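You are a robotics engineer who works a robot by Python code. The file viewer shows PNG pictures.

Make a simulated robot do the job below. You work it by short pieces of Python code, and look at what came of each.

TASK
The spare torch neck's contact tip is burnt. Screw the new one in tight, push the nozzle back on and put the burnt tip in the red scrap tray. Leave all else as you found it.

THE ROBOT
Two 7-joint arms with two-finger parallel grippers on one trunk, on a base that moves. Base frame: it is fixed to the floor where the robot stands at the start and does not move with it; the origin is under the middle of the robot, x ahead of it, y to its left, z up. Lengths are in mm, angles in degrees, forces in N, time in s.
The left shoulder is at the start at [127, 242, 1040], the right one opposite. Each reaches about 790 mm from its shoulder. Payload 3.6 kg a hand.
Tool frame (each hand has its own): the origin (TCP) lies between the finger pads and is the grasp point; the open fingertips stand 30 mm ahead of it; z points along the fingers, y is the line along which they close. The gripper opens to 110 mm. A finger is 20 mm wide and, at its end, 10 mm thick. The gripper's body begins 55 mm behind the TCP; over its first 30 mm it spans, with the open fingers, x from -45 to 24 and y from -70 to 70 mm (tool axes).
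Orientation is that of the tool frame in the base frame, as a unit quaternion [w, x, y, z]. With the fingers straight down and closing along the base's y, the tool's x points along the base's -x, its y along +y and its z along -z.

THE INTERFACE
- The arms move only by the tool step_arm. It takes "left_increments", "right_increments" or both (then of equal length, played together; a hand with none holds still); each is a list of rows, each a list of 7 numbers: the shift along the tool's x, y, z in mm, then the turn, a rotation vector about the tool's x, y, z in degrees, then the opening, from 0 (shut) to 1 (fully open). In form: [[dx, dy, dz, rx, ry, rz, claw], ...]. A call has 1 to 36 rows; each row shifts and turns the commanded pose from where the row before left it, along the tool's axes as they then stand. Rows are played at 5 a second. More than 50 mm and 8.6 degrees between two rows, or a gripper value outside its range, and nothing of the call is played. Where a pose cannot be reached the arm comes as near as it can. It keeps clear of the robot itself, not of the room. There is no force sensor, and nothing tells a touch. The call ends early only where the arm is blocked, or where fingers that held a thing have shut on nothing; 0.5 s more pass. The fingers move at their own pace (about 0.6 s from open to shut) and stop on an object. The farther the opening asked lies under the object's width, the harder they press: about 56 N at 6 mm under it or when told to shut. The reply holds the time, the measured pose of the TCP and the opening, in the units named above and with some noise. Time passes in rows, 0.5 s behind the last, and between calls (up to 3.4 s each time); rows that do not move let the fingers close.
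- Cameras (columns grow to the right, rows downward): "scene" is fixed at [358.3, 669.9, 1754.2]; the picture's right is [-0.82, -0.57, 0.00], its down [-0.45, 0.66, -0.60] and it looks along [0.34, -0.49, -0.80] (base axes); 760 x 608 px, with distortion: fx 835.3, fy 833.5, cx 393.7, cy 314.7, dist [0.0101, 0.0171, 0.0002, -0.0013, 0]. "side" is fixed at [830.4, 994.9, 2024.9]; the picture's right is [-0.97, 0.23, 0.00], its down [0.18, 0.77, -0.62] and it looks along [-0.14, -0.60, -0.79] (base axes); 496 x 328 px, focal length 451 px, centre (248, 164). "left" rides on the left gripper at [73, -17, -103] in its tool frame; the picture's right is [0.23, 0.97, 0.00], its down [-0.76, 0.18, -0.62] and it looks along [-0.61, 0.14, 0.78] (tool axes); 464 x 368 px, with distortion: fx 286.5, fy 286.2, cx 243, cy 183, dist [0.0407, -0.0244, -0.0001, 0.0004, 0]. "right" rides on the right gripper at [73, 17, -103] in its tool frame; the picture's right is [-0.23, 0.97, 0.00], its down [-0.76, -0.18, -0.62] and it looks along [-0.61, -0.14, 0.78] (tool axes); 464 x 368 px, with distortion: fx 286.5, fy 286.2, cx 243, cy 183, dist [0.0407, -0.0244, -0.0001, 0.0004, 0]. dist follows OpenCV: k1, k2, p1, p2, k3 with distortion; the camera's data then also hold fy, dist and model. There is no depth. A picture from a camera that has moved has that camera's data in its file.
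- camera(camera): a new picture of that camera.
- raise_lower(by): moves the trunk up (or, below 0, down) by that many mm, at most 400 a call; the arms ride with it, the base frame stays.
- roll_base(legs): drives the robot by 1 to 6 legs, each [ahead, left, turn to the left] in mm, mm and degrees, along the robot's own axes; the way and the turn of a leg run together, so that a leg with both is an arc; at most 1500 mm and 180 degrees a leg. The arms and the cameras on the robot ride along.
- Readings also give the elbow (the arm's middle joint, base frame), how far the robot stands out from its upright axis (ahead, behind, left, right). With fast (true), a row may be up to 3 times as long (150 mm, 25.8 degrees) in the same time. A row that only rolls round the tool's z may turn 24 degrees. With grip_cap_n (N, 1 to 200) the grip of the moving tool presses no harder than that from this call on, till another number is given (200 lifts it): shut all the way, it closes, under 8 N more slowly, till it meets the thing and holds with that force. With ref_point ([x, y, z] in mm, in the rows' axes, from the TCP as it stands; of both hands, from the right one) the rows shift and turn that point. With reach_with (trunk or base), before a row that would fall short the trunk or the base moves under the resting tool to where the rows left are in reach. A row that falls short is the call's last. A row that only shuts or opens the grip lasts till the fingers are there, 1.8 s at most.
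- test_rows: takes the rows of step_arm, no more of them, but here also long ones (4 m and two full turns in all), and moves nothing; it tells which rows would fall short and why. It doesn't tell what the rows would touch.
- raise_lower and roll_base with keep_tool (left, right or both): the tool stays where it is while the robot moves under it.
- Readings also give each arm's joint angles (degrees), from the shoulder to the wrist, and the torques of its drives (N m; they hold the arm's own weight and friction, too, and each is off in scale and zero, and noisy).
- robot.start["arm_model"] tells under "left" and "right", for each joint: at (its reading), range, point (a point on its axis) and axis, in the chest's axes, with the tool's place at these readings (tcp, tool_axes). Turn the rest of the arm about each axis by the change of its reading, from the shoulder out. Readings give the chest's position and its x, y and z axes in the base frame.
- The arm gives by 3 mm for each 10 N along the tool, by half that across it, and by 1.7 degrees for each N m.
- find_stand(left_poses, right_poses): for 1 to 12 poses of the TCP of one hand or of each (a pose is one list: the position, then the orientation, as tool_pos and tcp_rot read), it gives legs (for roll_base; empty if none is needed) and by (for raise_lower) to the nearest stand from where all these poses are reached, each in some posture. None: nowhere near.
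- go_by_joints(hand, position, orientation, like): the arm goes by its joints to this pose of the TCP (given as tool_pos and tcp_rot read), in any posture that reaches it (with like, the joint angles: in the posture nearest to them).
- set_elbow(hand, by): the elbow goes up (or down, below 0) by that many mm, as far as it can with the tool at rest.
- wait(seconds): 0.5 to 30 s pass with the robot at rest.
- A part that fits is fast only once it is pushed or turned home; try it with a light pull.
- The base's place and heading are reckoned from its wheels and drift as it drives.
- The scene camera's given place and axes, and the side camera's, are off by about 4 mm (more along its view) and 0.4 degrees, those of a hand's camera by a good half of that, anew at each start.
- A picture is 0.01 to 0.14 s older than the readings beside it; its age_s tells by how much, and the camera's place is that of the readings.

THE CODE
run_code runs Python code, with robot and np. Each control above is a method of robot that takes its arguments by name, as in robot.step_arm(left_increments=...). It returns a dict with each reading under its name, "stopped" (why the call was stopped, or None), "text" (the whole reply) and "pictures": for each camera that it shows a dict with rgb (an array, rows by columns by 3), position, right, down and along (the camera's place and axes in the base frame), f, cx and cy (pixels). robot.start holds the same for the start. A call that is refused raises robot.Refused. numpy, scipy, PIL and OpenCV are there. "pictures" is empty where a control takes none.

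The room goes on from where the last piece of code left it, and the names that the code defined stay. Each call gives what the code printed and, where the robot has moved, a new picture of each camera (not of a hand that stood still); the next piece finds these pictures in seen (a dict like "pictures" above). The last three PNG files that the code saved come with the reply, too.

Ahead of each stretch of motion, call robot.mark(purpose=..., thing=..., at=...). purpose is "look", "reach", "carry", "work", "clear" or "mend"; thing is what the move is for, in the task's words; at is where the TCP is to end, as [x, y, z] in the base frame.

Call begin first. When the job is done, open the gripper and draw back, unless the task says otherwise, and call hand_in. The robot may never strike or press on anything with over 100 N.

Request:
begin()

```text
The code runs in /workdir/runs/start0.
time_s: 0.0
left_tool_pos: [352.3, 213.5, 1195.5]
left_tcp_rot: [0.0, -0.002, 1.0, -0.001]
left_width: 110.1
left_joint angles: [169.6, 45.7, -96.4, 104.9, -97.1, 149.4, -172.5]
left_joint torques: [7.46, -3.92, 3.79, -3.98, 0.05, 0.01, 0.02]
left_elbow: [245.3, 444.9, 1250.0]
right_tool_pos: [402.5, -90.3, 1186.2]
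right_tcp_rot: [0.0, 0.0, 1.0, 0.001]
right_width: 110.1
right_joint angles: [157.3, 24.5, -88.5, 91.9, -94.8, 138.3, -156.6]
right_joint torques: [6.86, 0.18, 3.95, -3.49, -0.06, -0.04, 0.07]
right_elbow: [314.5, -344.4, 1265.4]
trunk travel left (down, up): [-159.0, 604.0]
robot x, y, heading: [-2.0, -0.4, 0.1]
stands out: [455.0, 284.0, 512.0, 406.0]
chest position: [108.7, -1.3, 1045.2]
chest axes: [[0.9534, 0.0, -0.3017], [0.0, 1.0, -0.0001], [0.3017, 0.0001, 0.9534]]
at 0 s; pictures: scene, right, left, side
```

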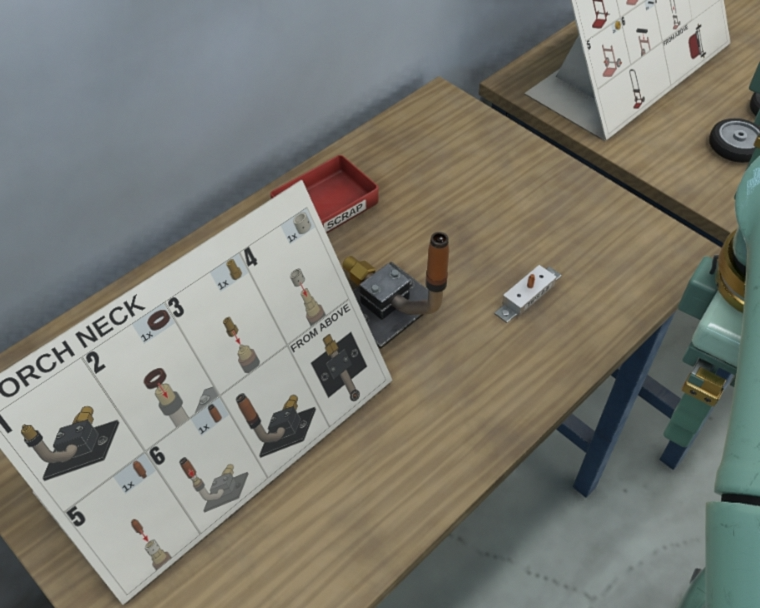

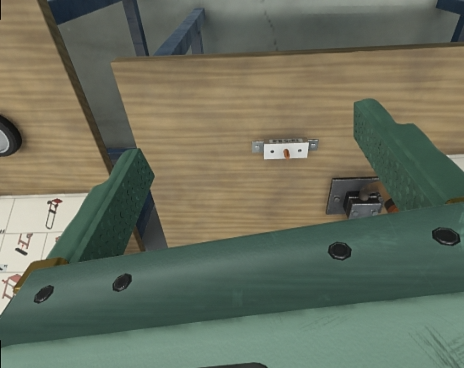

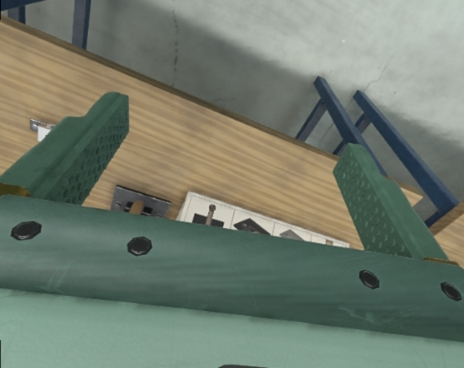

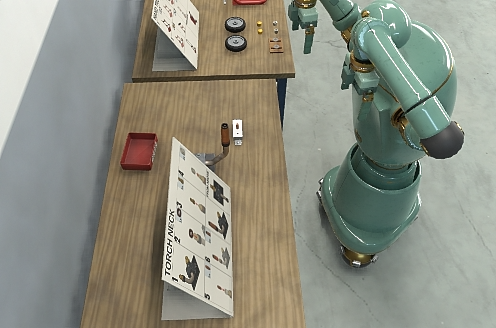

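```python
import numpy as np, cv2
from PIL import Image
print(robot.start.keys())
P=robot.start['pictures']
for k,v in P.items():
    print(k,{a:(b if a!='rgb' else b.shape) for a,b in v.items()})
def crop(p,box,s,name):
    im=Image.fromarray(p['rgb']).crop(box)
    im=im.resize((int(im.width*s),int(im.height*s)),Image.BICUBIC); im.save(name)
crop(P['scene'],(320,200,590,370),5,'a.png')
crop(P['scene'],(0,170,400,608),3,'b.png')
crop(P['right'],(230,110,420,240),6,'c.png')
print(robot.start['arm_model'])
```

```text
dict_keys(['stopped', 'text', 'time_s', 'left_tool_pos', 'left_tcp_rot', 'left_width', 'left_joint angles', 'left_joint torques', 'left_elbow', 'right_tool_pos', 'right_tcp_rot', 'right_width', 'right_joint angles', 'right_joint torques', 'right_elbow', 'trunk travel left (down, up)', 'robot x, y, heading', 'stands out', 'chest position', 'chest axes', 'pictures', 'arm_model'])
scene {'position': array([ 358.3,  669.9, 1754.2]), 'right': array([-0.8238, -0.5669,  0.    ]), 'down': array([-0.4537,  0.6592, -0.5997]), 'along': array([ 0.34  , -0.494 , -0.8002]), 'f': 835.3, 'cx': 393.7, 'cy': 314.7, 'fy': 833.5, 'dist': array([ 0.0101,  0.0171,  0.0002, -0.0013,  0.    ]), 'model': 'radial', 'age_s': 0.101, 'rgb': (608, 760, 3)}
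right {'position': array([ 328.4,  -72.2, 1289.3]), 'right': array([ 0.2256,  0.9743, -0.002 ]), 'down': array([ 0.7624, -0.1752,  0.6228]), 'along': array([ 0.6065, -0.142 , -0.7824]), 'f': 286.5, 'cx': 243.0, 'cy': 183.0, 'fy': 286.2, 'dist': array([ 0.0407, -0.0244, -0.0001,  0.0004,  0.    ]), 'model': 'radial', 'age_s': 0.113, 'rgb': (368, 464, 3)}
left {'position': array([ 279.5,  197. , 1297.2]), 'right': array([-0.2304,  0.9731, -0.0032]), 'down': array([0.761 , 0.1822, 0.6226]), 'along': array([ 0.6065,  0.141 , -0.7825]), 'f': 286.5, 'cx': 243.0, 'cy': 183.0, 'fy': 286.2, 'dist': array([ 0.0407, -0.0244, -0.0001,  0.0004,  0.    ]), 'model': 'radial', 'age_s': 0.099, 'rgb': (368, 464, 3)}
side {'position': array([ 830.4,  994.9, 2024.9]), 'right': array([-0.9728,  0.2318,  0.    ]), 'down': array([ 0.1826,  0.7663, -0.616 ]), 'along': array([-0.1428, -0.5992, -0.7877]), 'f': 450.6, 'cx': 248.0, 'cy': 164.0, 'age_s': 0.117, 'rgb': (328, 496, 3)}
{'left': {'at': [169.6, 45.74, -96.43, 104.89, -97.11, 149.42, -172.46], 'range': [[-66.0, 170.0], [-23.0, 147.0], [-147.0, 147.0], [2.0, 144.0], [-164.0, 164.0], [-164.0, 164.0], [-172.0, 172.0]], 'point': [[19.3, 173.6, 0.1], [19.3, 241.6, 0.1], [31.1, 308.7, 64.4], [65.4, 444.8, 234.2], [89.0, 381.1, 302.9], [127.8, 213.8, 397.0], [144.4, 213.6, 344.6]], 'axis': [[0.0, -1.0, -0.0001], [-0.9837, 0.0, 0.18], [-0.1256, -0.7161, -0.6866], [0.9631, 0.0782, -0.2577], [-0.1979, 0.8544, -0.4805], [-0.0453, 0.8604, 0.5076], [-0.3027, 0.0031, 0.9531]], 'slides': [False, False, False, False, False, False, False], 'tcp': [185.3, 213.2, 215.9], 'tool_axes': [[-0.9531, -0.0037, -0.3027], [-0.0026, 1.0, -0.0041], [0.3027, -0.0031, -0.9531]]}, 'right': {'at': [157.3, 24.47, -88.53, 91.9, -94.77, 138.29, -156.62], 'range': [[-66.0, 170.0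], [-23.0, 147.0], [-147.0, 147.0], [2.0, 144.0], [-164.0, 164.0], [-164.0, 164.0], [-172.0, 172.0]], 'point': [[19.3, -173.7, 0.1], [19.3, -241.8, 0.1], [52.1, -280.6, 78.7], [132.7, -344.5, 273.6], [154.5, -270.6, 332.0], [178.8, -89.9, 403.3], [195.4, -89.9, 350.8]], 'axis': [[0.0, -1.0, -0.0001], [0.9228, 0.0, -0.3854], [0.3508, -0.4143, 0.8398], [-0.9266, -0.0234, 0.3754], [0.1242, 0.923, 0.3641], [-0.1776, 0.7947, -0.5804], [0.3012, 0.0002, -0.9536]], 'slides': [False, False, False, False, False, False, False], 'tcp': [236.1, -89.8, 222.1], 'tool_axes': [[-0.9536, -0.0006, -0.3012], [-0.0006, 1.0, 0.0], [0.3012, 0.0002, -0.9536]]}}
at 0 s; pictures: a.png, b.png, c.png
```

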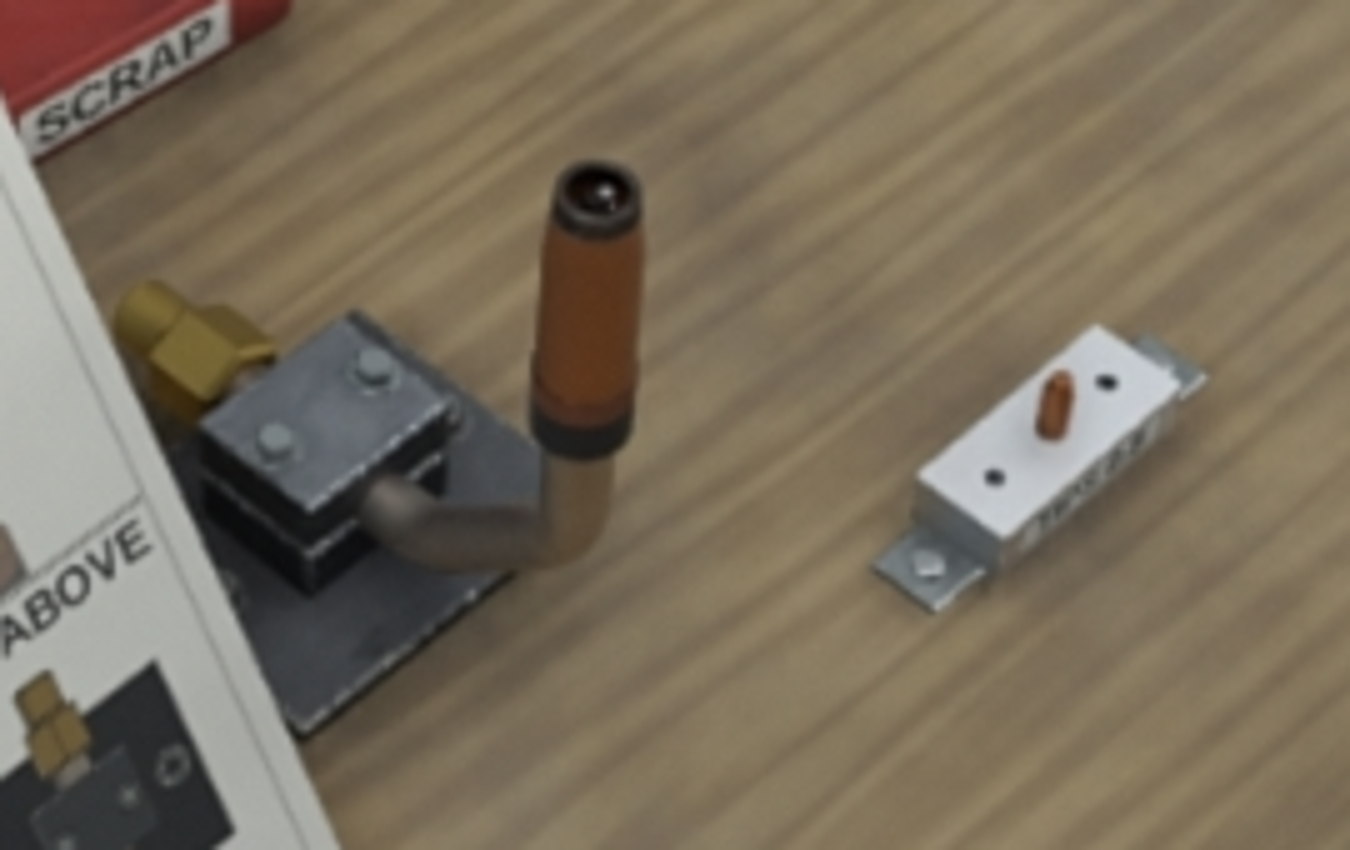

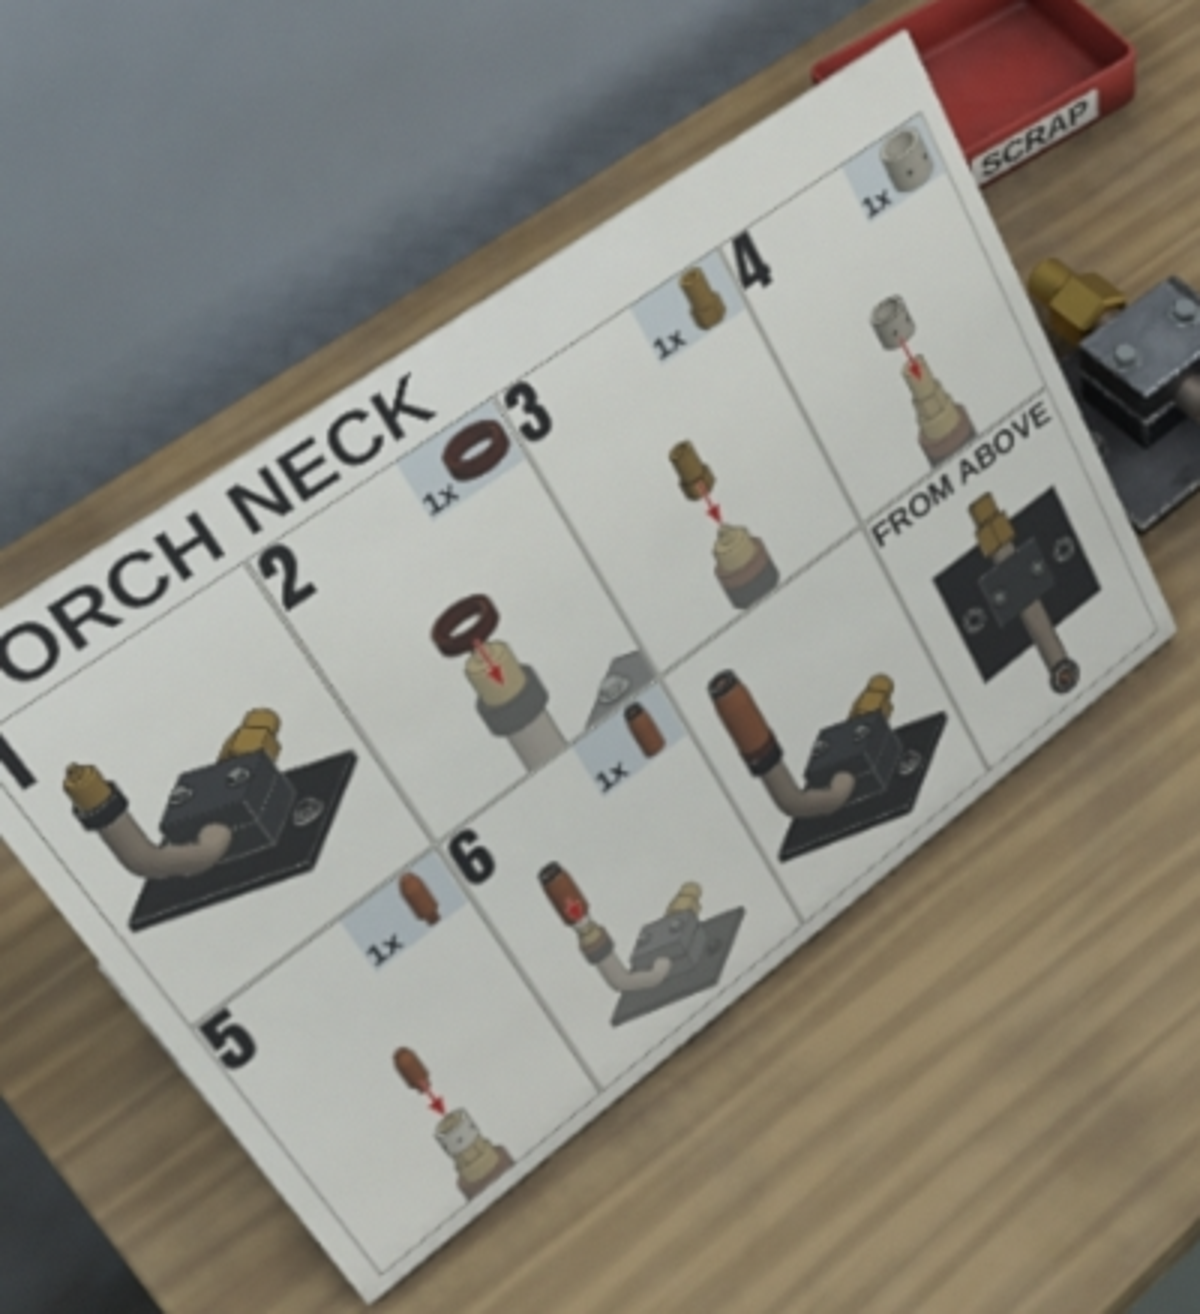

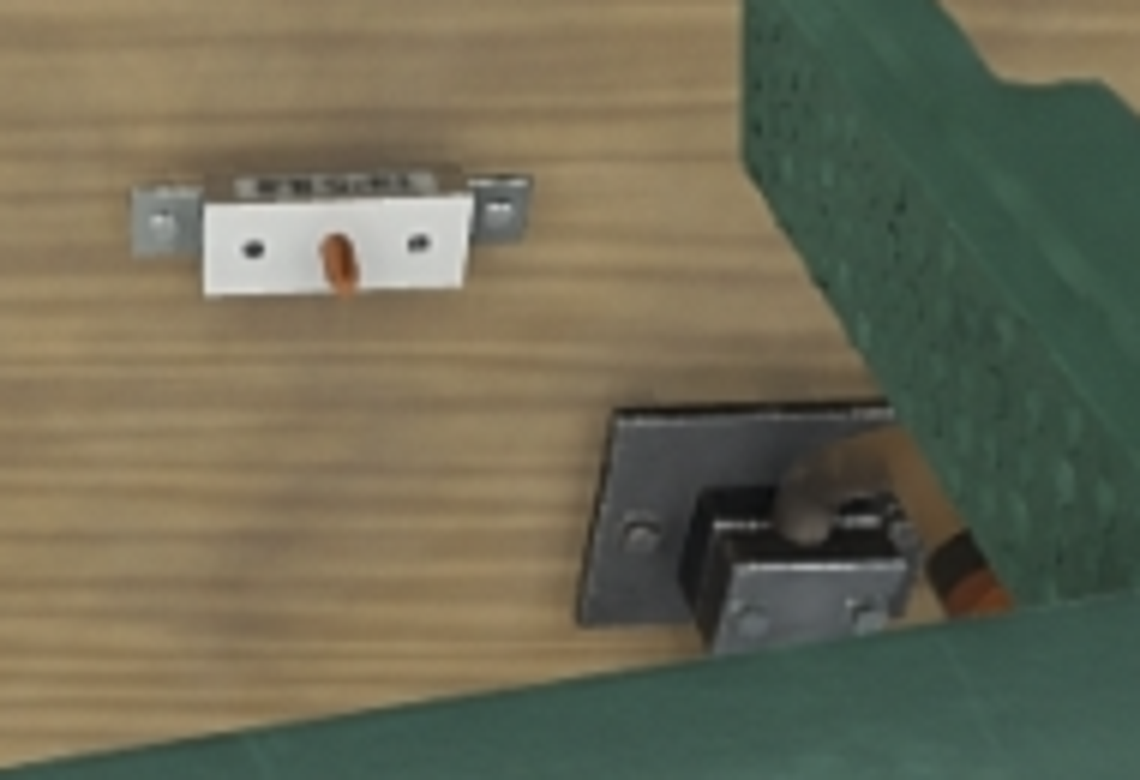

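```python
from scipy.spatial.transform import Rotation as Rot
def avgcam(c,n=6):
    ims=[];ps=[]
    for i in range(n):
        r=robot.camera(camera=c); p=r['pictures'][c]; ims.append(p['rgb'].astype(float)); ps.append(p)
    p=dict(ps[-1]); p['rgb']=np.clip(np.mean(ims,0)+.5,0,255).astype(np.uint8); p['f32']=np.mean(ims,0)
    for k in ['position','right','down','along']:
        p[k]=np.mean([q[k] for q in ps],0)
    p['last']=r
    return p
def KD(p):
    K=np.array([[p['f'],0,p['cx']],[0,p.get('fy',p['f']),p['cy']],[0,0,1.]])
    return K,np.array(p.get('dist',np.zeros(5)),float)
def ray(p,uv):
    K,D=KD(p)
    x,y=cv2.undistortPoints(np.array([[uv]],float),K,D)[0,0]
    d=x*np.array(p['right'])+y*np.array(p['down'])+np.array(p['along'])
    return np.array(p['position'],float),d/np.linalg.norm(d)
def proj(p,X):
    K,D=KD(p); X=np.atleast_2d(np.array(X,float))-p['position']
    C=np.stack([X@p['right'],X@p['down'],X@p['along']],1)
    return cv2.projectPoints(C,np.zeros(3),np.zeros(3),K,D)[0].reshape(-1,2)
def tri(*obs):
    A=np.zeros((3,3));b=np.zeros(3);rs=[]
    for p,uv in obs:
        o,d=ray(p,uv);M=np.eye(3)-np.outer(d,d);A+=M;b+=M@o;rs.append((o,M))
    X=np.linalg.solve(A,b)
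    return X.round(1),[round(float(np.linalg.norm(M@(X-o))),1) for o,M in rs]
def onz(p,uv,z):
    o,d=ray(p,uv);return (o+d*(z-o[2])/d[2]).round(1)
def crop(p,box,s,name,grid=0,gain=1.0,pts=None):
    x0,y0,x1,y1=box
    a=p['f32'] if 'f32' in p else p['rgb'].astype(float)
    a=np.clip(255*(np.clip(a[y0:y1,x0:x1],0,255)/255)**(1/gain),0,255).astype(np.uint8)
    im=cv2.resize(a,None,fx=s,fy=s,interpolation=cv2.INTER_CUBIC)
    if grid:
        for x in range((x0//grid+1)*grid,x1,grid):
            X=int((x-x0+.5)*s); cv2.line(im,(X,0),(X,12),(255,255,0),1); cv2.putText(im,str(x),(X-12,24),0,.4,(255,255,0),1)
            for y in range((y0//grid+1)*grid,y1,grid):
                cv2.circle(im,(X,int((y-y0+.5)*s)),1,(0,255,255),-1)
        for y in range((y0//grid+1)*grid,y1,grid):
            Y=int((y-y0+.5)*s); cv2.line(im,(0,Y),(12,Y),(255,255,0),1); cv2.putText(im,str(y),(14,Y+4),0,.4,(255,255,0),1)
    if pts is not None:
        for u,v in pts:
            cv2.circle(im,(int(round((u-x0+.5)*s-.5)),int(round((v-y0+.5)*s-.5))),1,(0,255,0),-1)
    Image.fromarray(im).save(name)
S0=avgcam('scene');D0=avgcam('side');R0=avgcam('right');L0=avgcam('left')
print(S0['last']['text'])
crop(S0,(340,220,470,350),9,'a.png',10,1.3)
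crop(D0,(190,110,260,180),16,'b.png',10,1.3)
crop(L0,(100,170,190,230),12,'c.png',10,1.3)
```

```text
taken
at 0 s; pictures: a.png, b.png, c.png
```

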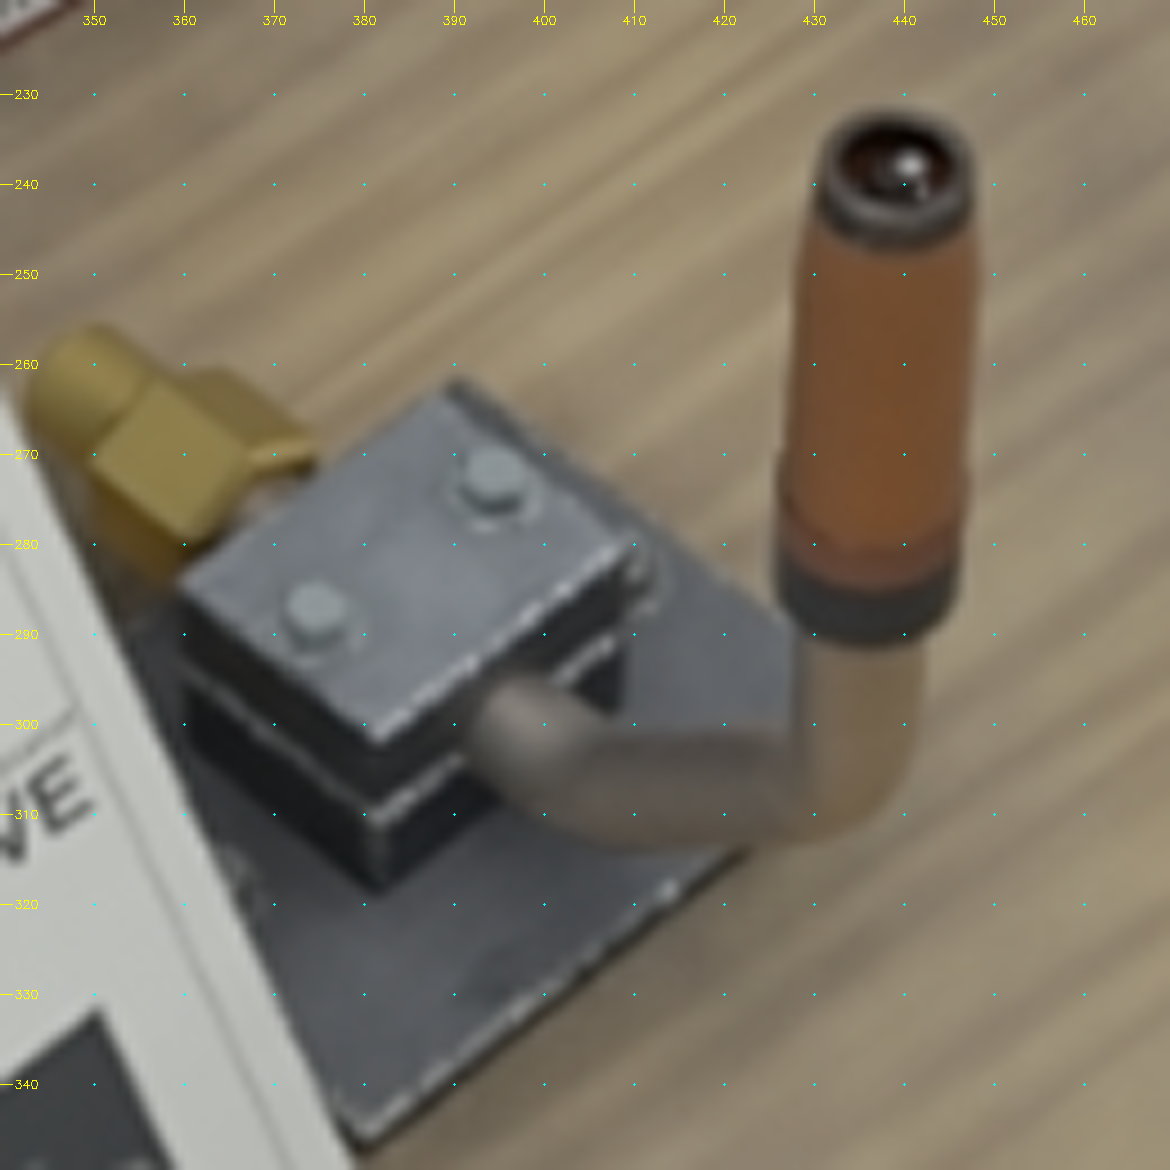

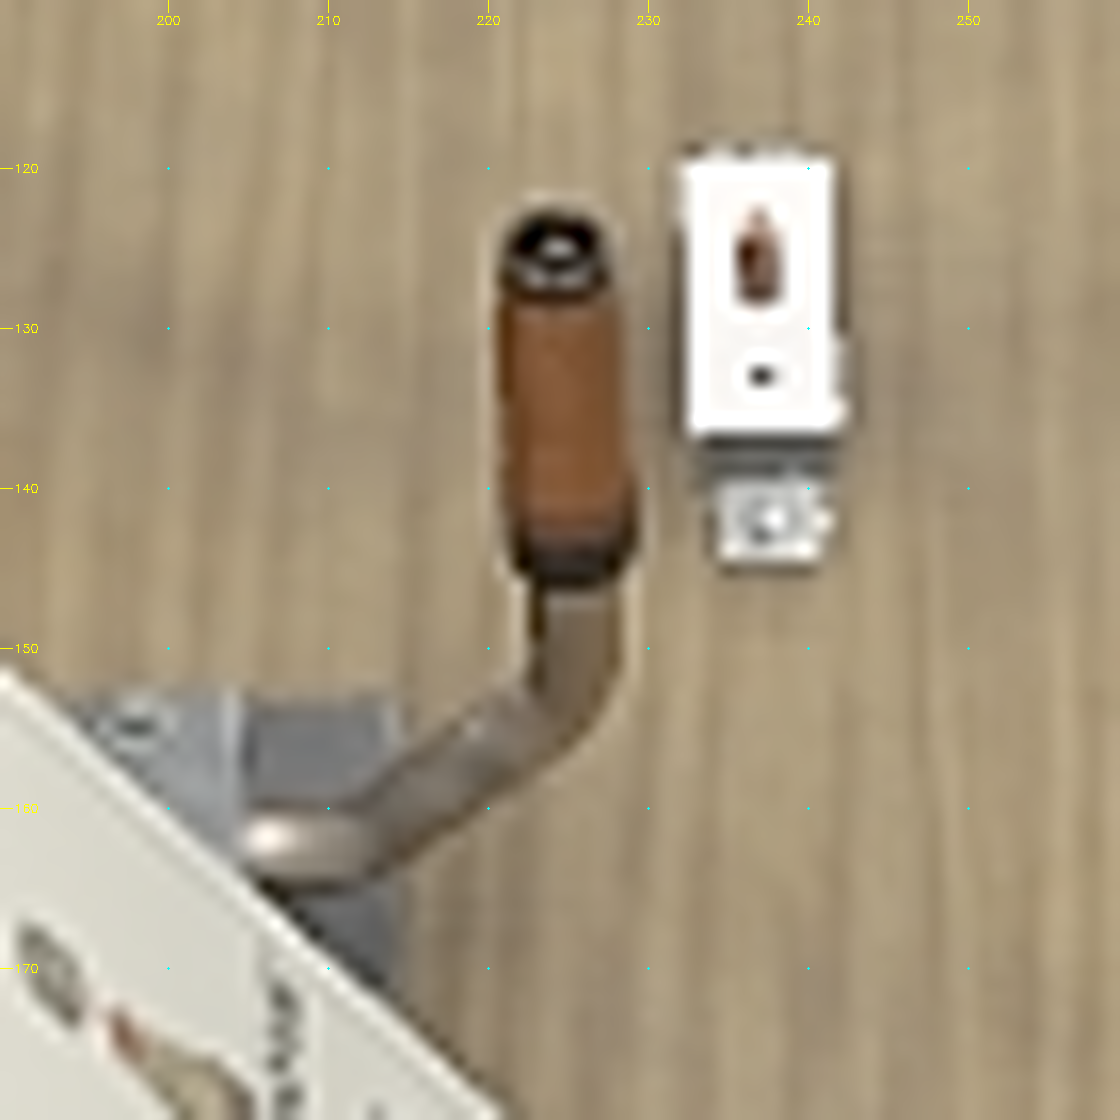

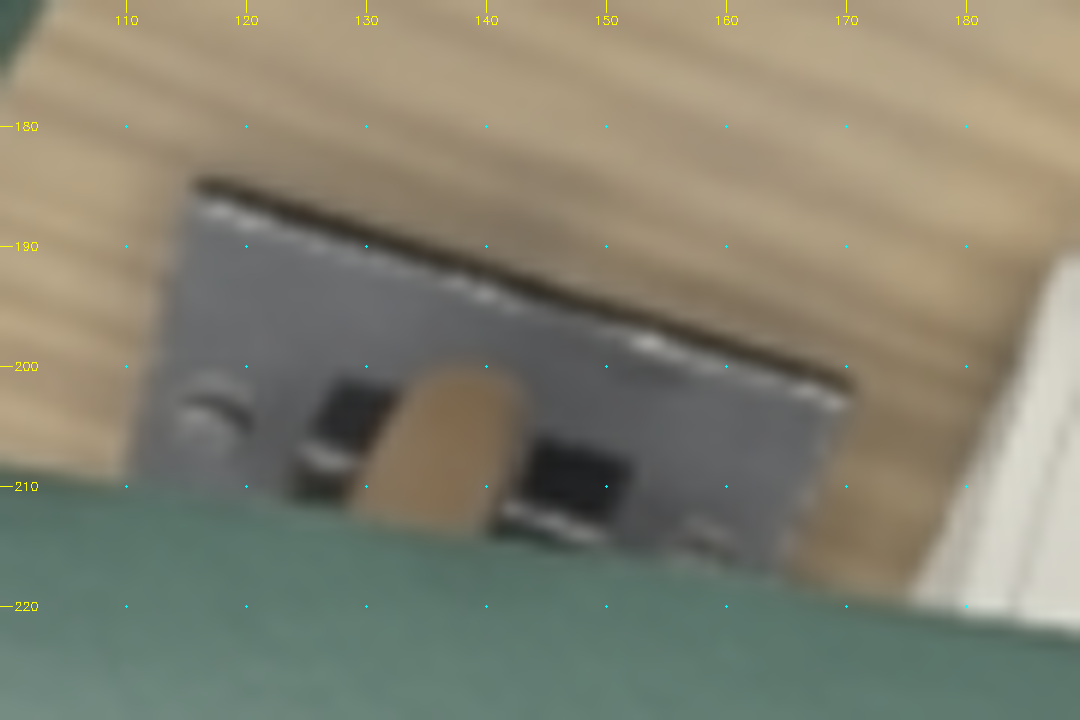

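```python
crop(S0,(485,255,570,330),13,'a.png',10,1.0)
crop(R0,(245,130,325,170),14,'b.png',10,1.0)
crop(R0,(320,170,410,225),13,'c.png',10,1.3)
print('nozzle top',tri((S0,(439,238)),(D0,(224.2,125.2))))
print('black ring',tri((S0,(435.8,283)),(D0,(225.3,142.8))))
```

```text
nozzle top (array([ 686. ,   97. , 1038.7]), [8.5, 8.5])
black ring (array([685.4,  98.7, 959.5]), [9.5, 9.5])
at 0 s; pictures: a.png, b.png, c.png
```

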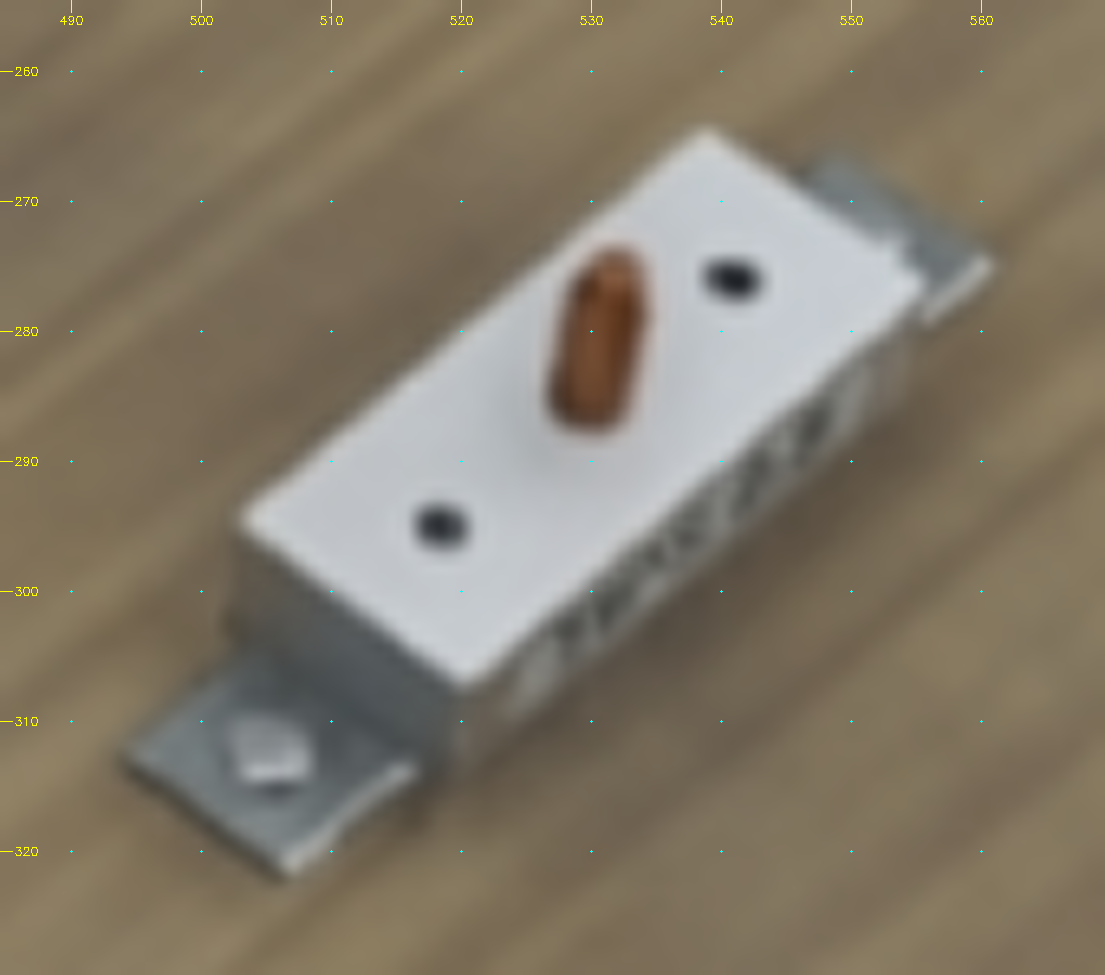

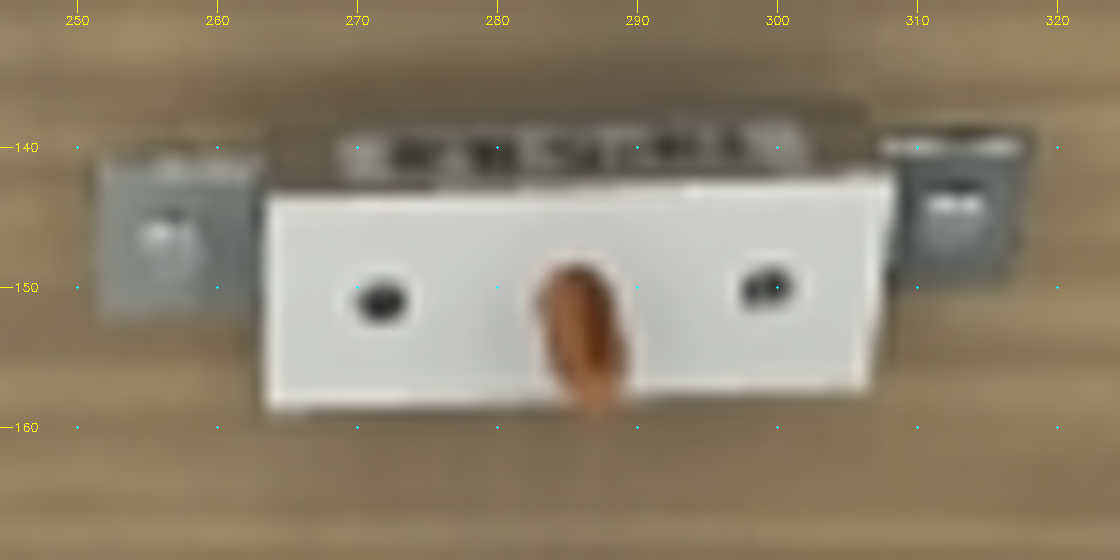

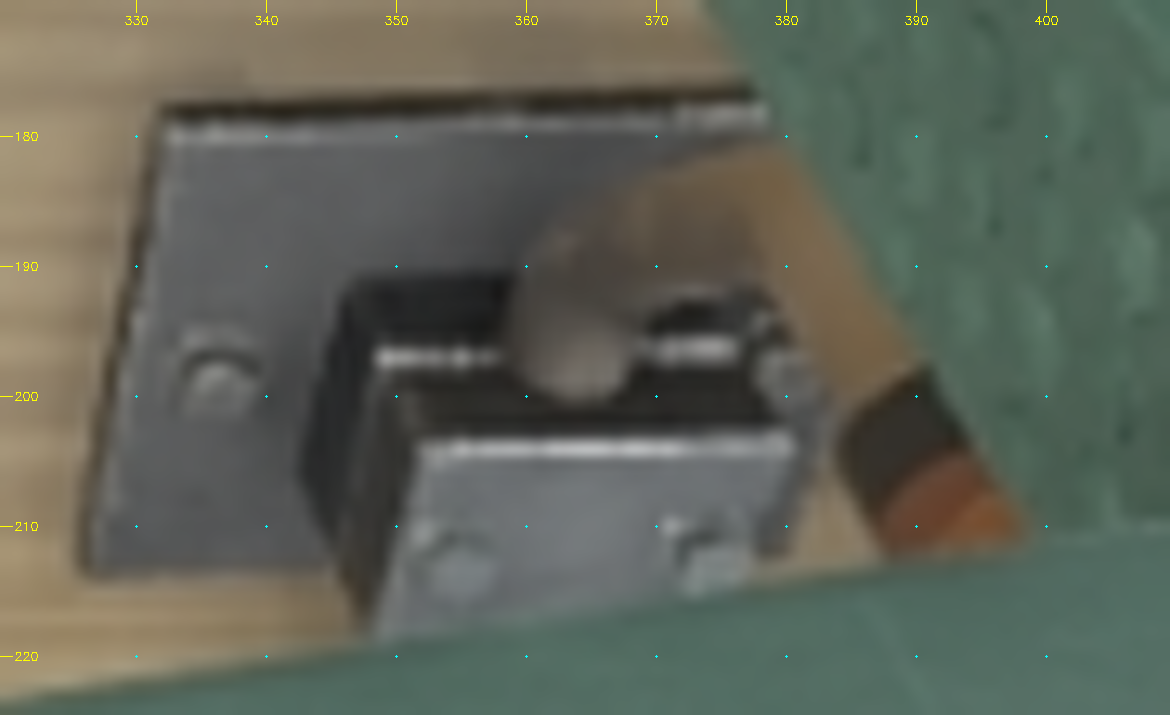

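```python
from scipy.optimize import least_squares
obs={
'h1':{'S':(556,276.5),'R':(263.5,143.5),'D':(241.7,119.3)},
'h2':{'S':(520.3,307.5),'R':(308.3,142),'D':(242,136.6)},
'h3':{'S':(502.7,294.3),'R':(306.7,157.5),'D':(232.5,136.6)},
'h4':{'S':(538.8,264.3),'R':(263.5,158.8),'D':(232,119.3)},
'o1':{'S':(540.9,276),'R':(271.7,151.1)},
'o3':{'S':(518.5,295),'R':(299.3,150.1),'D':(237.1,133)},
'tiptop':{'S':(532,275),'R':(287.2,157.8),'D':(236.9,123.3)},
'c1':{'S':(409.5,280),'R':(351.7,204)},
'c2':{'S':(381,302),'R':(380.5,203)},
'b1':{'S':(394.5,272.5),'R':(355,213.5)},
'b2':{'S':(374.5,287),'R':(374.5,213)},
'p1':{'S':(380,346),'L':(170,203)},
'p2':{'R':(332.5,179.5),'L':(116,186.5),'D':(214.2,153.3)},
'pb':{'R':(336.5,199.5),'L':(117,206)},
'ntop':{'S':(439,238),'D':(224.2,125.2)},
'ring':{'S':(435.8,283),'D':(225.3,142.8)},
}
cams={'S':S0,'D':D0,'R':R0,'L':L0}
def adj(p,x):
    q=dict(p);R=Rot.from_rotvec(np.radians(x[3:])).as_matrix()
    q['position']=p['position']+x[:3]
    for k in['right','down','along']:q[k]=R@p[k]
    return q
names=list(obs);cn=list(cams)
X0=np.array([tri(*[(cams[c],uv) for c,uv in obs[n].items()])[0] for n in names])
def res(x):
    cs={c:adj(cams[c],x[6*i:6*i+6]) for i,c in enumerate(cn)};X=x[24:].reshape(-1,3);r=[]
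    for i,c in enumerate(cn):
        s=1 if c in'SD' else .55
        r+=list(x[6*i:6*i+3]/(3.5*s))+list(x[6*i+3:6*i+6]/(.35*s))
    for j,n in enumerate(names):
        for c,uv in obs[n].items(): r+=list((proj(cs[c],X[j])[0]-uv)/.4)
    return np.array(r)
sol=least_squares(res,np.r_[np.zeros(24),X0.ravel()])
print(sol.x[:24].reshape(4,6).round(2),sol.cost)
for n,X in zip(names,sol.x[24:].reshape(-1,3)):print(n,X.round(1))
C={c:adj(cams[c],sol.x[6*i:6*i+6]) for i,c in enumerate(cn)}
crop(S0,(260,140,400,250),8,'a.png',10)
crop(D0,(110,120,250,328),6,'b.png',10)
```

```text
[[-0.41 -0.37  1.36 -0.53  0.   -0.13]
 [-0.03 -0.17 -0.34  0.35 -0.03  0.04]
 [-0.1   0.02 -0.67 -0.    0.06 -0.  ]
 [ 0.24  0.14  0.36 -0.01 -0.05  0.03]] 5.639132321688642
h1 [595.1 -96.9 840.4]
h2 [610.2 -18.6 839.9]
h3 [641.9 -24.5 841. ]
h4 [ 626.8 -103.1  840.9]
o1 [613.8 -85.3 840.4]
o3 [623.  -36.1 840.9]
tiptop [618.3 -60.3 864.3]
c1 [751.2  48.4 870. ]
c2 [761.1 102.5 870.1]
b1 [773.   53.1 875.9]
b2 [780.4  90.2 876.1]
p1 [738.7 137.6 826.3]
p2 [717.5  23.2 826.4]
pb [765.   27.2 836.5]
ntop [ 687.3   87.4 1029.6]
ring [687.   87.9 947.2]
at 0 s; pictures: a.png, b.png
```

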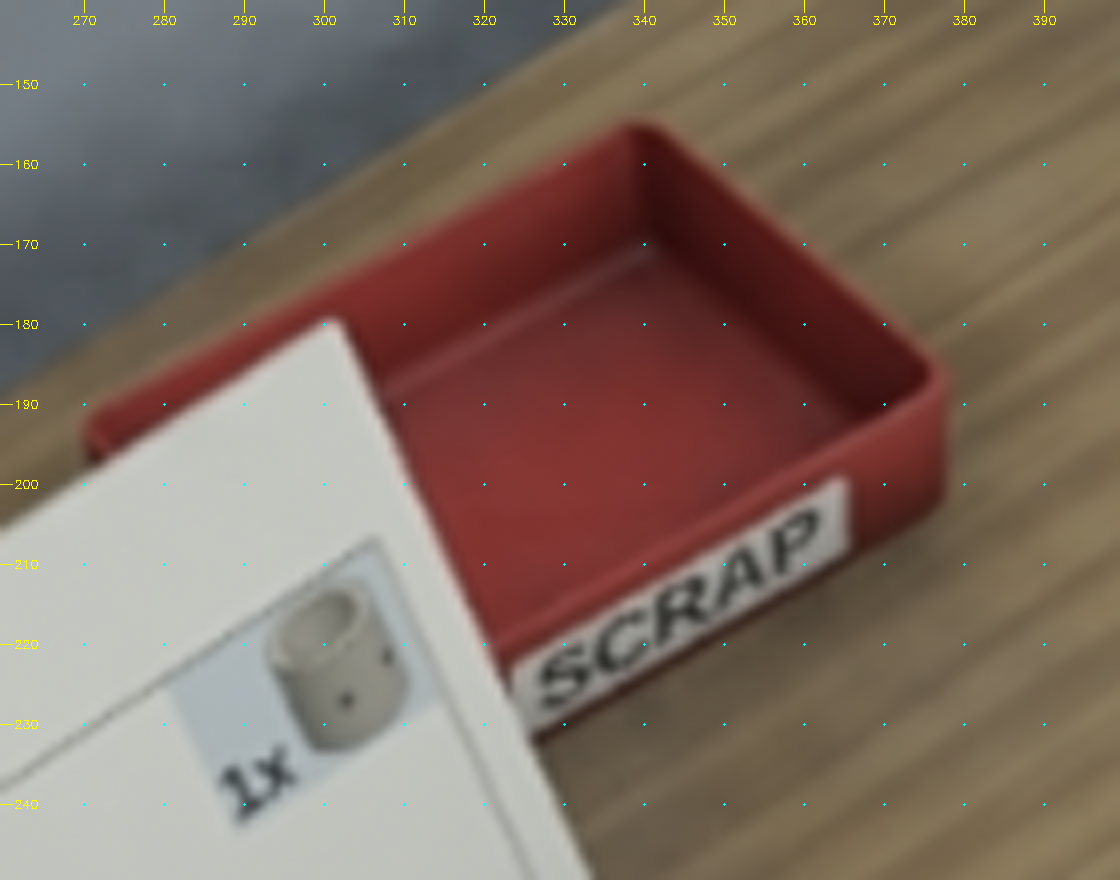

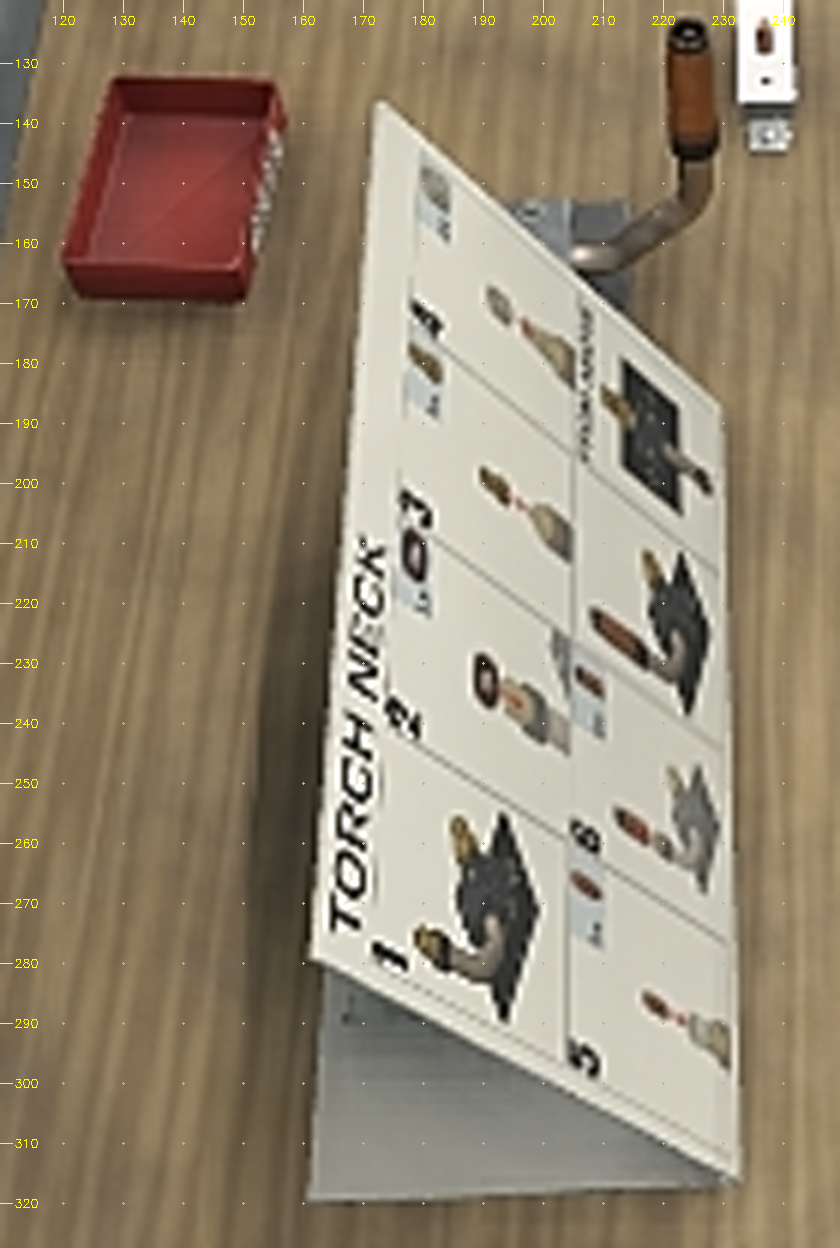

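```python
S,D=C['S'],C['D']
print('tray far/right',tri((S,(340,154)),(D,(128,132))))
print('tray near/right',tri((S,(378.5,186)),(D,(155.5,133))))
print('tray far/left',tri((S,(269,192.5)),(D,(120,163))))
print('tray near/left',onz(D,(150.5,164),855))
print('sheet top right',tri((S,(301.5,178.5)),(D,(172.5,136))))
print('sheet bot right',tri((S,(391.5,381)),(D,(230,187))))
print('sheet bot left',tri((S,(122,604)),(D,(233,316))))
print('sheet top left',onz(D,(161,279),1080))
print('table corners',onz(S,(441,77),820),onz(S,(724,246),820),onz(S,(372,607),820),onz(D,(276,80),820),onz(D,(123,84),820))
def quat(R):
    q=Rot.from_matrix(R).as_quat();return [float(q[3]),float(q[0]),float(q[1]),float(q[2])]
def mat(q): return Rot.from_quat([q[1],q[2],q[3],q[0]]).as_matrix()
RD=np.array([[-1,0,0],[0,1,0],[0,0,-1.]])
def Rz(a):return Rot.from_euler('z',a,degrees=True).as_matrix()
def Ry(a):return Rot.from_euler('y',a,degrees=True).as_matrix()
def Rx(a):return Rot.from_euler('x',a,degrees=True).as_matrix()
print(robot.find_stand(right_poses=[[687,87,1045]+quat(RD),[618,-60,880]+quat(RD)])['text'])
print(robot.find_stand(right_poses=[[687,87,1045]+quat(RD),[618,-60,880]+quat(RD),[960,-20,880]+quat(RD)])['text'])
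```

```text
tray far/right (array([ 993.2, -116.1,  854.8]), [0.2, 0.2])
tray near/right (array([901. , -90.5, 854.8]), [0.6, 0.6])
tray far/left (array([1028.3,   17.1,  857.2]), [0.1, 0.1])
tray near/left [931.7  42.6 855. ]
sheet top right (array([ 842.6,  143.7, 1083.9]), [0.8, 0.8])
sheet bot right (array([693.7, 175.1, 827.9]), [1.1, 1.1])
sheet bot left (array([772.7, 583.6, 826.7]), [0.1, 0.1])
sheet top left [ 922.5  553.7 1080. ]
table corners [ 990.4 -413.6  820. ] [ 420.7 -311.1  820. ] [545.2 429.6 820. ] [ 410.  -291.9  820. ] [ 998.8 -407.5  820. ]
legs: [[225.0, 75.0, 0.0]]
by: 0.0
legs: [[225.0, 225.0, 0.0], [0.0, 0.0, 30.0]]
by: -100.0
at 0 s; pictures: scene, side
```

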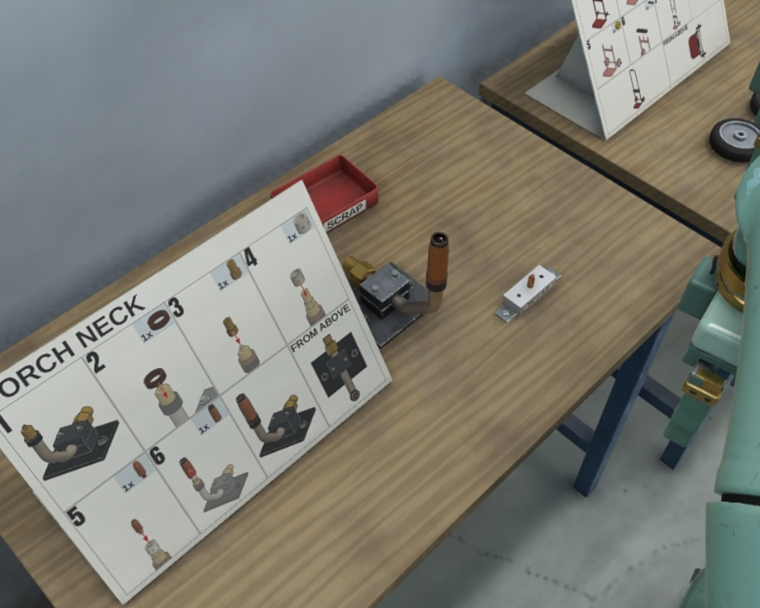

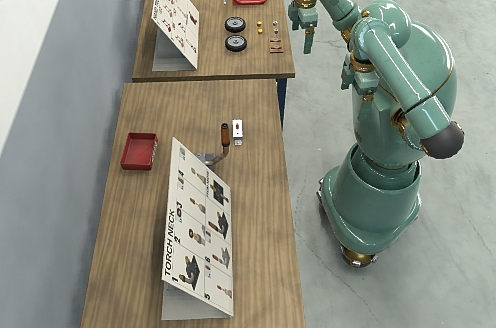

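```python
pts=[]
for r,z,cx in [(280,820,0),(200,820,0),(280,100,0)]:
    for a in np.arange(0,360,3):
        pts.append(proj(D,[cx+r*np.cos(np.radians(a)),r*np.sin(np.radians(a)),z])[0])
for z in range(0,1100,20): pts.append(proj(D,[0,0,z])[0])
crop(D0,(250,0,496,290),4,'a.png',20,1.2,pts)
print('next table corner',onz(D,(295,72),820))
print('legs',onz(S,(583,494),0),onz(C['L'],(320,78),0),onz(C['L'],(360,92),0),onz(C['R'],(200,10),0))
AM=robot.start['arm_model']
def fk(hand,q,st):
    m=AM[hand];R=np.eye(3);t=np.zeros(3);pts=[];axs=[]
    for i in range(7):
        p=np.array(m['point'][i]);a=np.array(m['axis'][i]);a=a/np.linalg.norm(a)
        pts.append(R@p+t);axs.append(R@a)
        Ri=Rot.from_rotvec(a*np.radians(q[i]-m['at'][i])).as_matrix()
        t=t+R@(p-Ri@p);R=R@Ri
    Cx=np.array(st['chest axes']).T;c=np.array(st['chest position'])
    return Cx@(R@np.array(m['tcp'])+t)+c, Cx@R@np.array(m['tool_axes']).T,[Cx@p+c for p in pts],[Cx@a for a in axs]
st=robot.start
print(fk('right',st['right_joint angles'],st)[:2])
def inc(p0,R0_,p1,R1,claw):
    return [float(x) for x in np.r_[R0_.T@(np.array(p1,float)-p0),np.degrees(Rot.from_matrix(R0_.T@R1).as_rotvec()),claw]]
def longrows(p,R,ps,claw=1):
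    rows=[];p=np.array(p,float)
    for p1,R1 in ps:
        rows.append(inc(p,R,p1,R1,claw));p=np.array(p1,float);R=R1
    return rows
for b in [(170,75),(200,75)]:
    o=np.array([b[0],b[1],0.])
    rl=longrows(st['left_tool_pos'],RD,[(np.array([687,87,1100])-o,Rz(-60)@RD),(np.array([687,87,1000])-o,Rz(-60)@RD)])
    rr=longrows(st['right_tool_pos'],RD,[(np.array([687,87,1090])-o,Rz(60)@RD),(np.array([687,87,1035])-o,Rz(60)@RD),(np.array([900,-35,950])-o,Ry(-30)@RD),(np.array([945,-35,862])-o,Ry(-30)@RD),(np.array([618,-60,930])-o,RD),(np.array([618,-60,872])-o,RD)])
    print(b,robot.test_rows(left_increments=rl)['text'])
    print(b,robot.test_rows(right_increments=rr)['text'])
```

```text
next table corner [ 323.1 -320.   820. ]
legs [ 461.7 -259.9    0. ] [624.9 626.4   0. ] [642.9 829.1   0. ] [ 458.3 -275.4    0. ]
(array([ 400.83517274,  -91.20841941, 1185.8946523 ]), array([[-1.00003460e+00,  6.88880016e-07,  2.46482775e-05],
       [-5.73072486e-05,  9.99999996e-01,  6.32672274e-04],
       [-2.45453323e-05,  6.08707134e-04, -1.00003425e+00]]))
(170, 75) left hand would fall short: row 1, 2 (row 1: joint 1, 7 at its end (1 is at the shoulder); short by 246.0 mm and 53.0 degrees; another posture of the arm reaches the last pose; with reach_with the robot looks for a place from which the rows are in reach)
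(170, 75) right hand would fall short: row 1, 2, 3 (row 1: joint 7 at its end (1 is at the shoulder); short by 121.0 mm and 40.0 degrees; another posture of the arm reaches the last pose; with reach_with the robot looks for a place from which the rows are in reach)
(200, 75) left hand would fall short: row 1, 2 (row 1: joint 1, 7 at its end (1 is at the shoulder); short by 223.0 mm and 52.0 degrees; another posture of the arm reaches the last pose; with reach_with the robot looks for a place from which the rows are in reach)
(200, 75) right hand would fall short: row 1, 2, 3 (row 1: joint 7 at its end (1 is at the shoulder); short by 105.0 mm and 38.0 degrees; another posture of the arm reaches the last pose; with reach_with the robot looks for a place from which the rows are in reach)
at 0 s; pictures: scene, side, a.png
```

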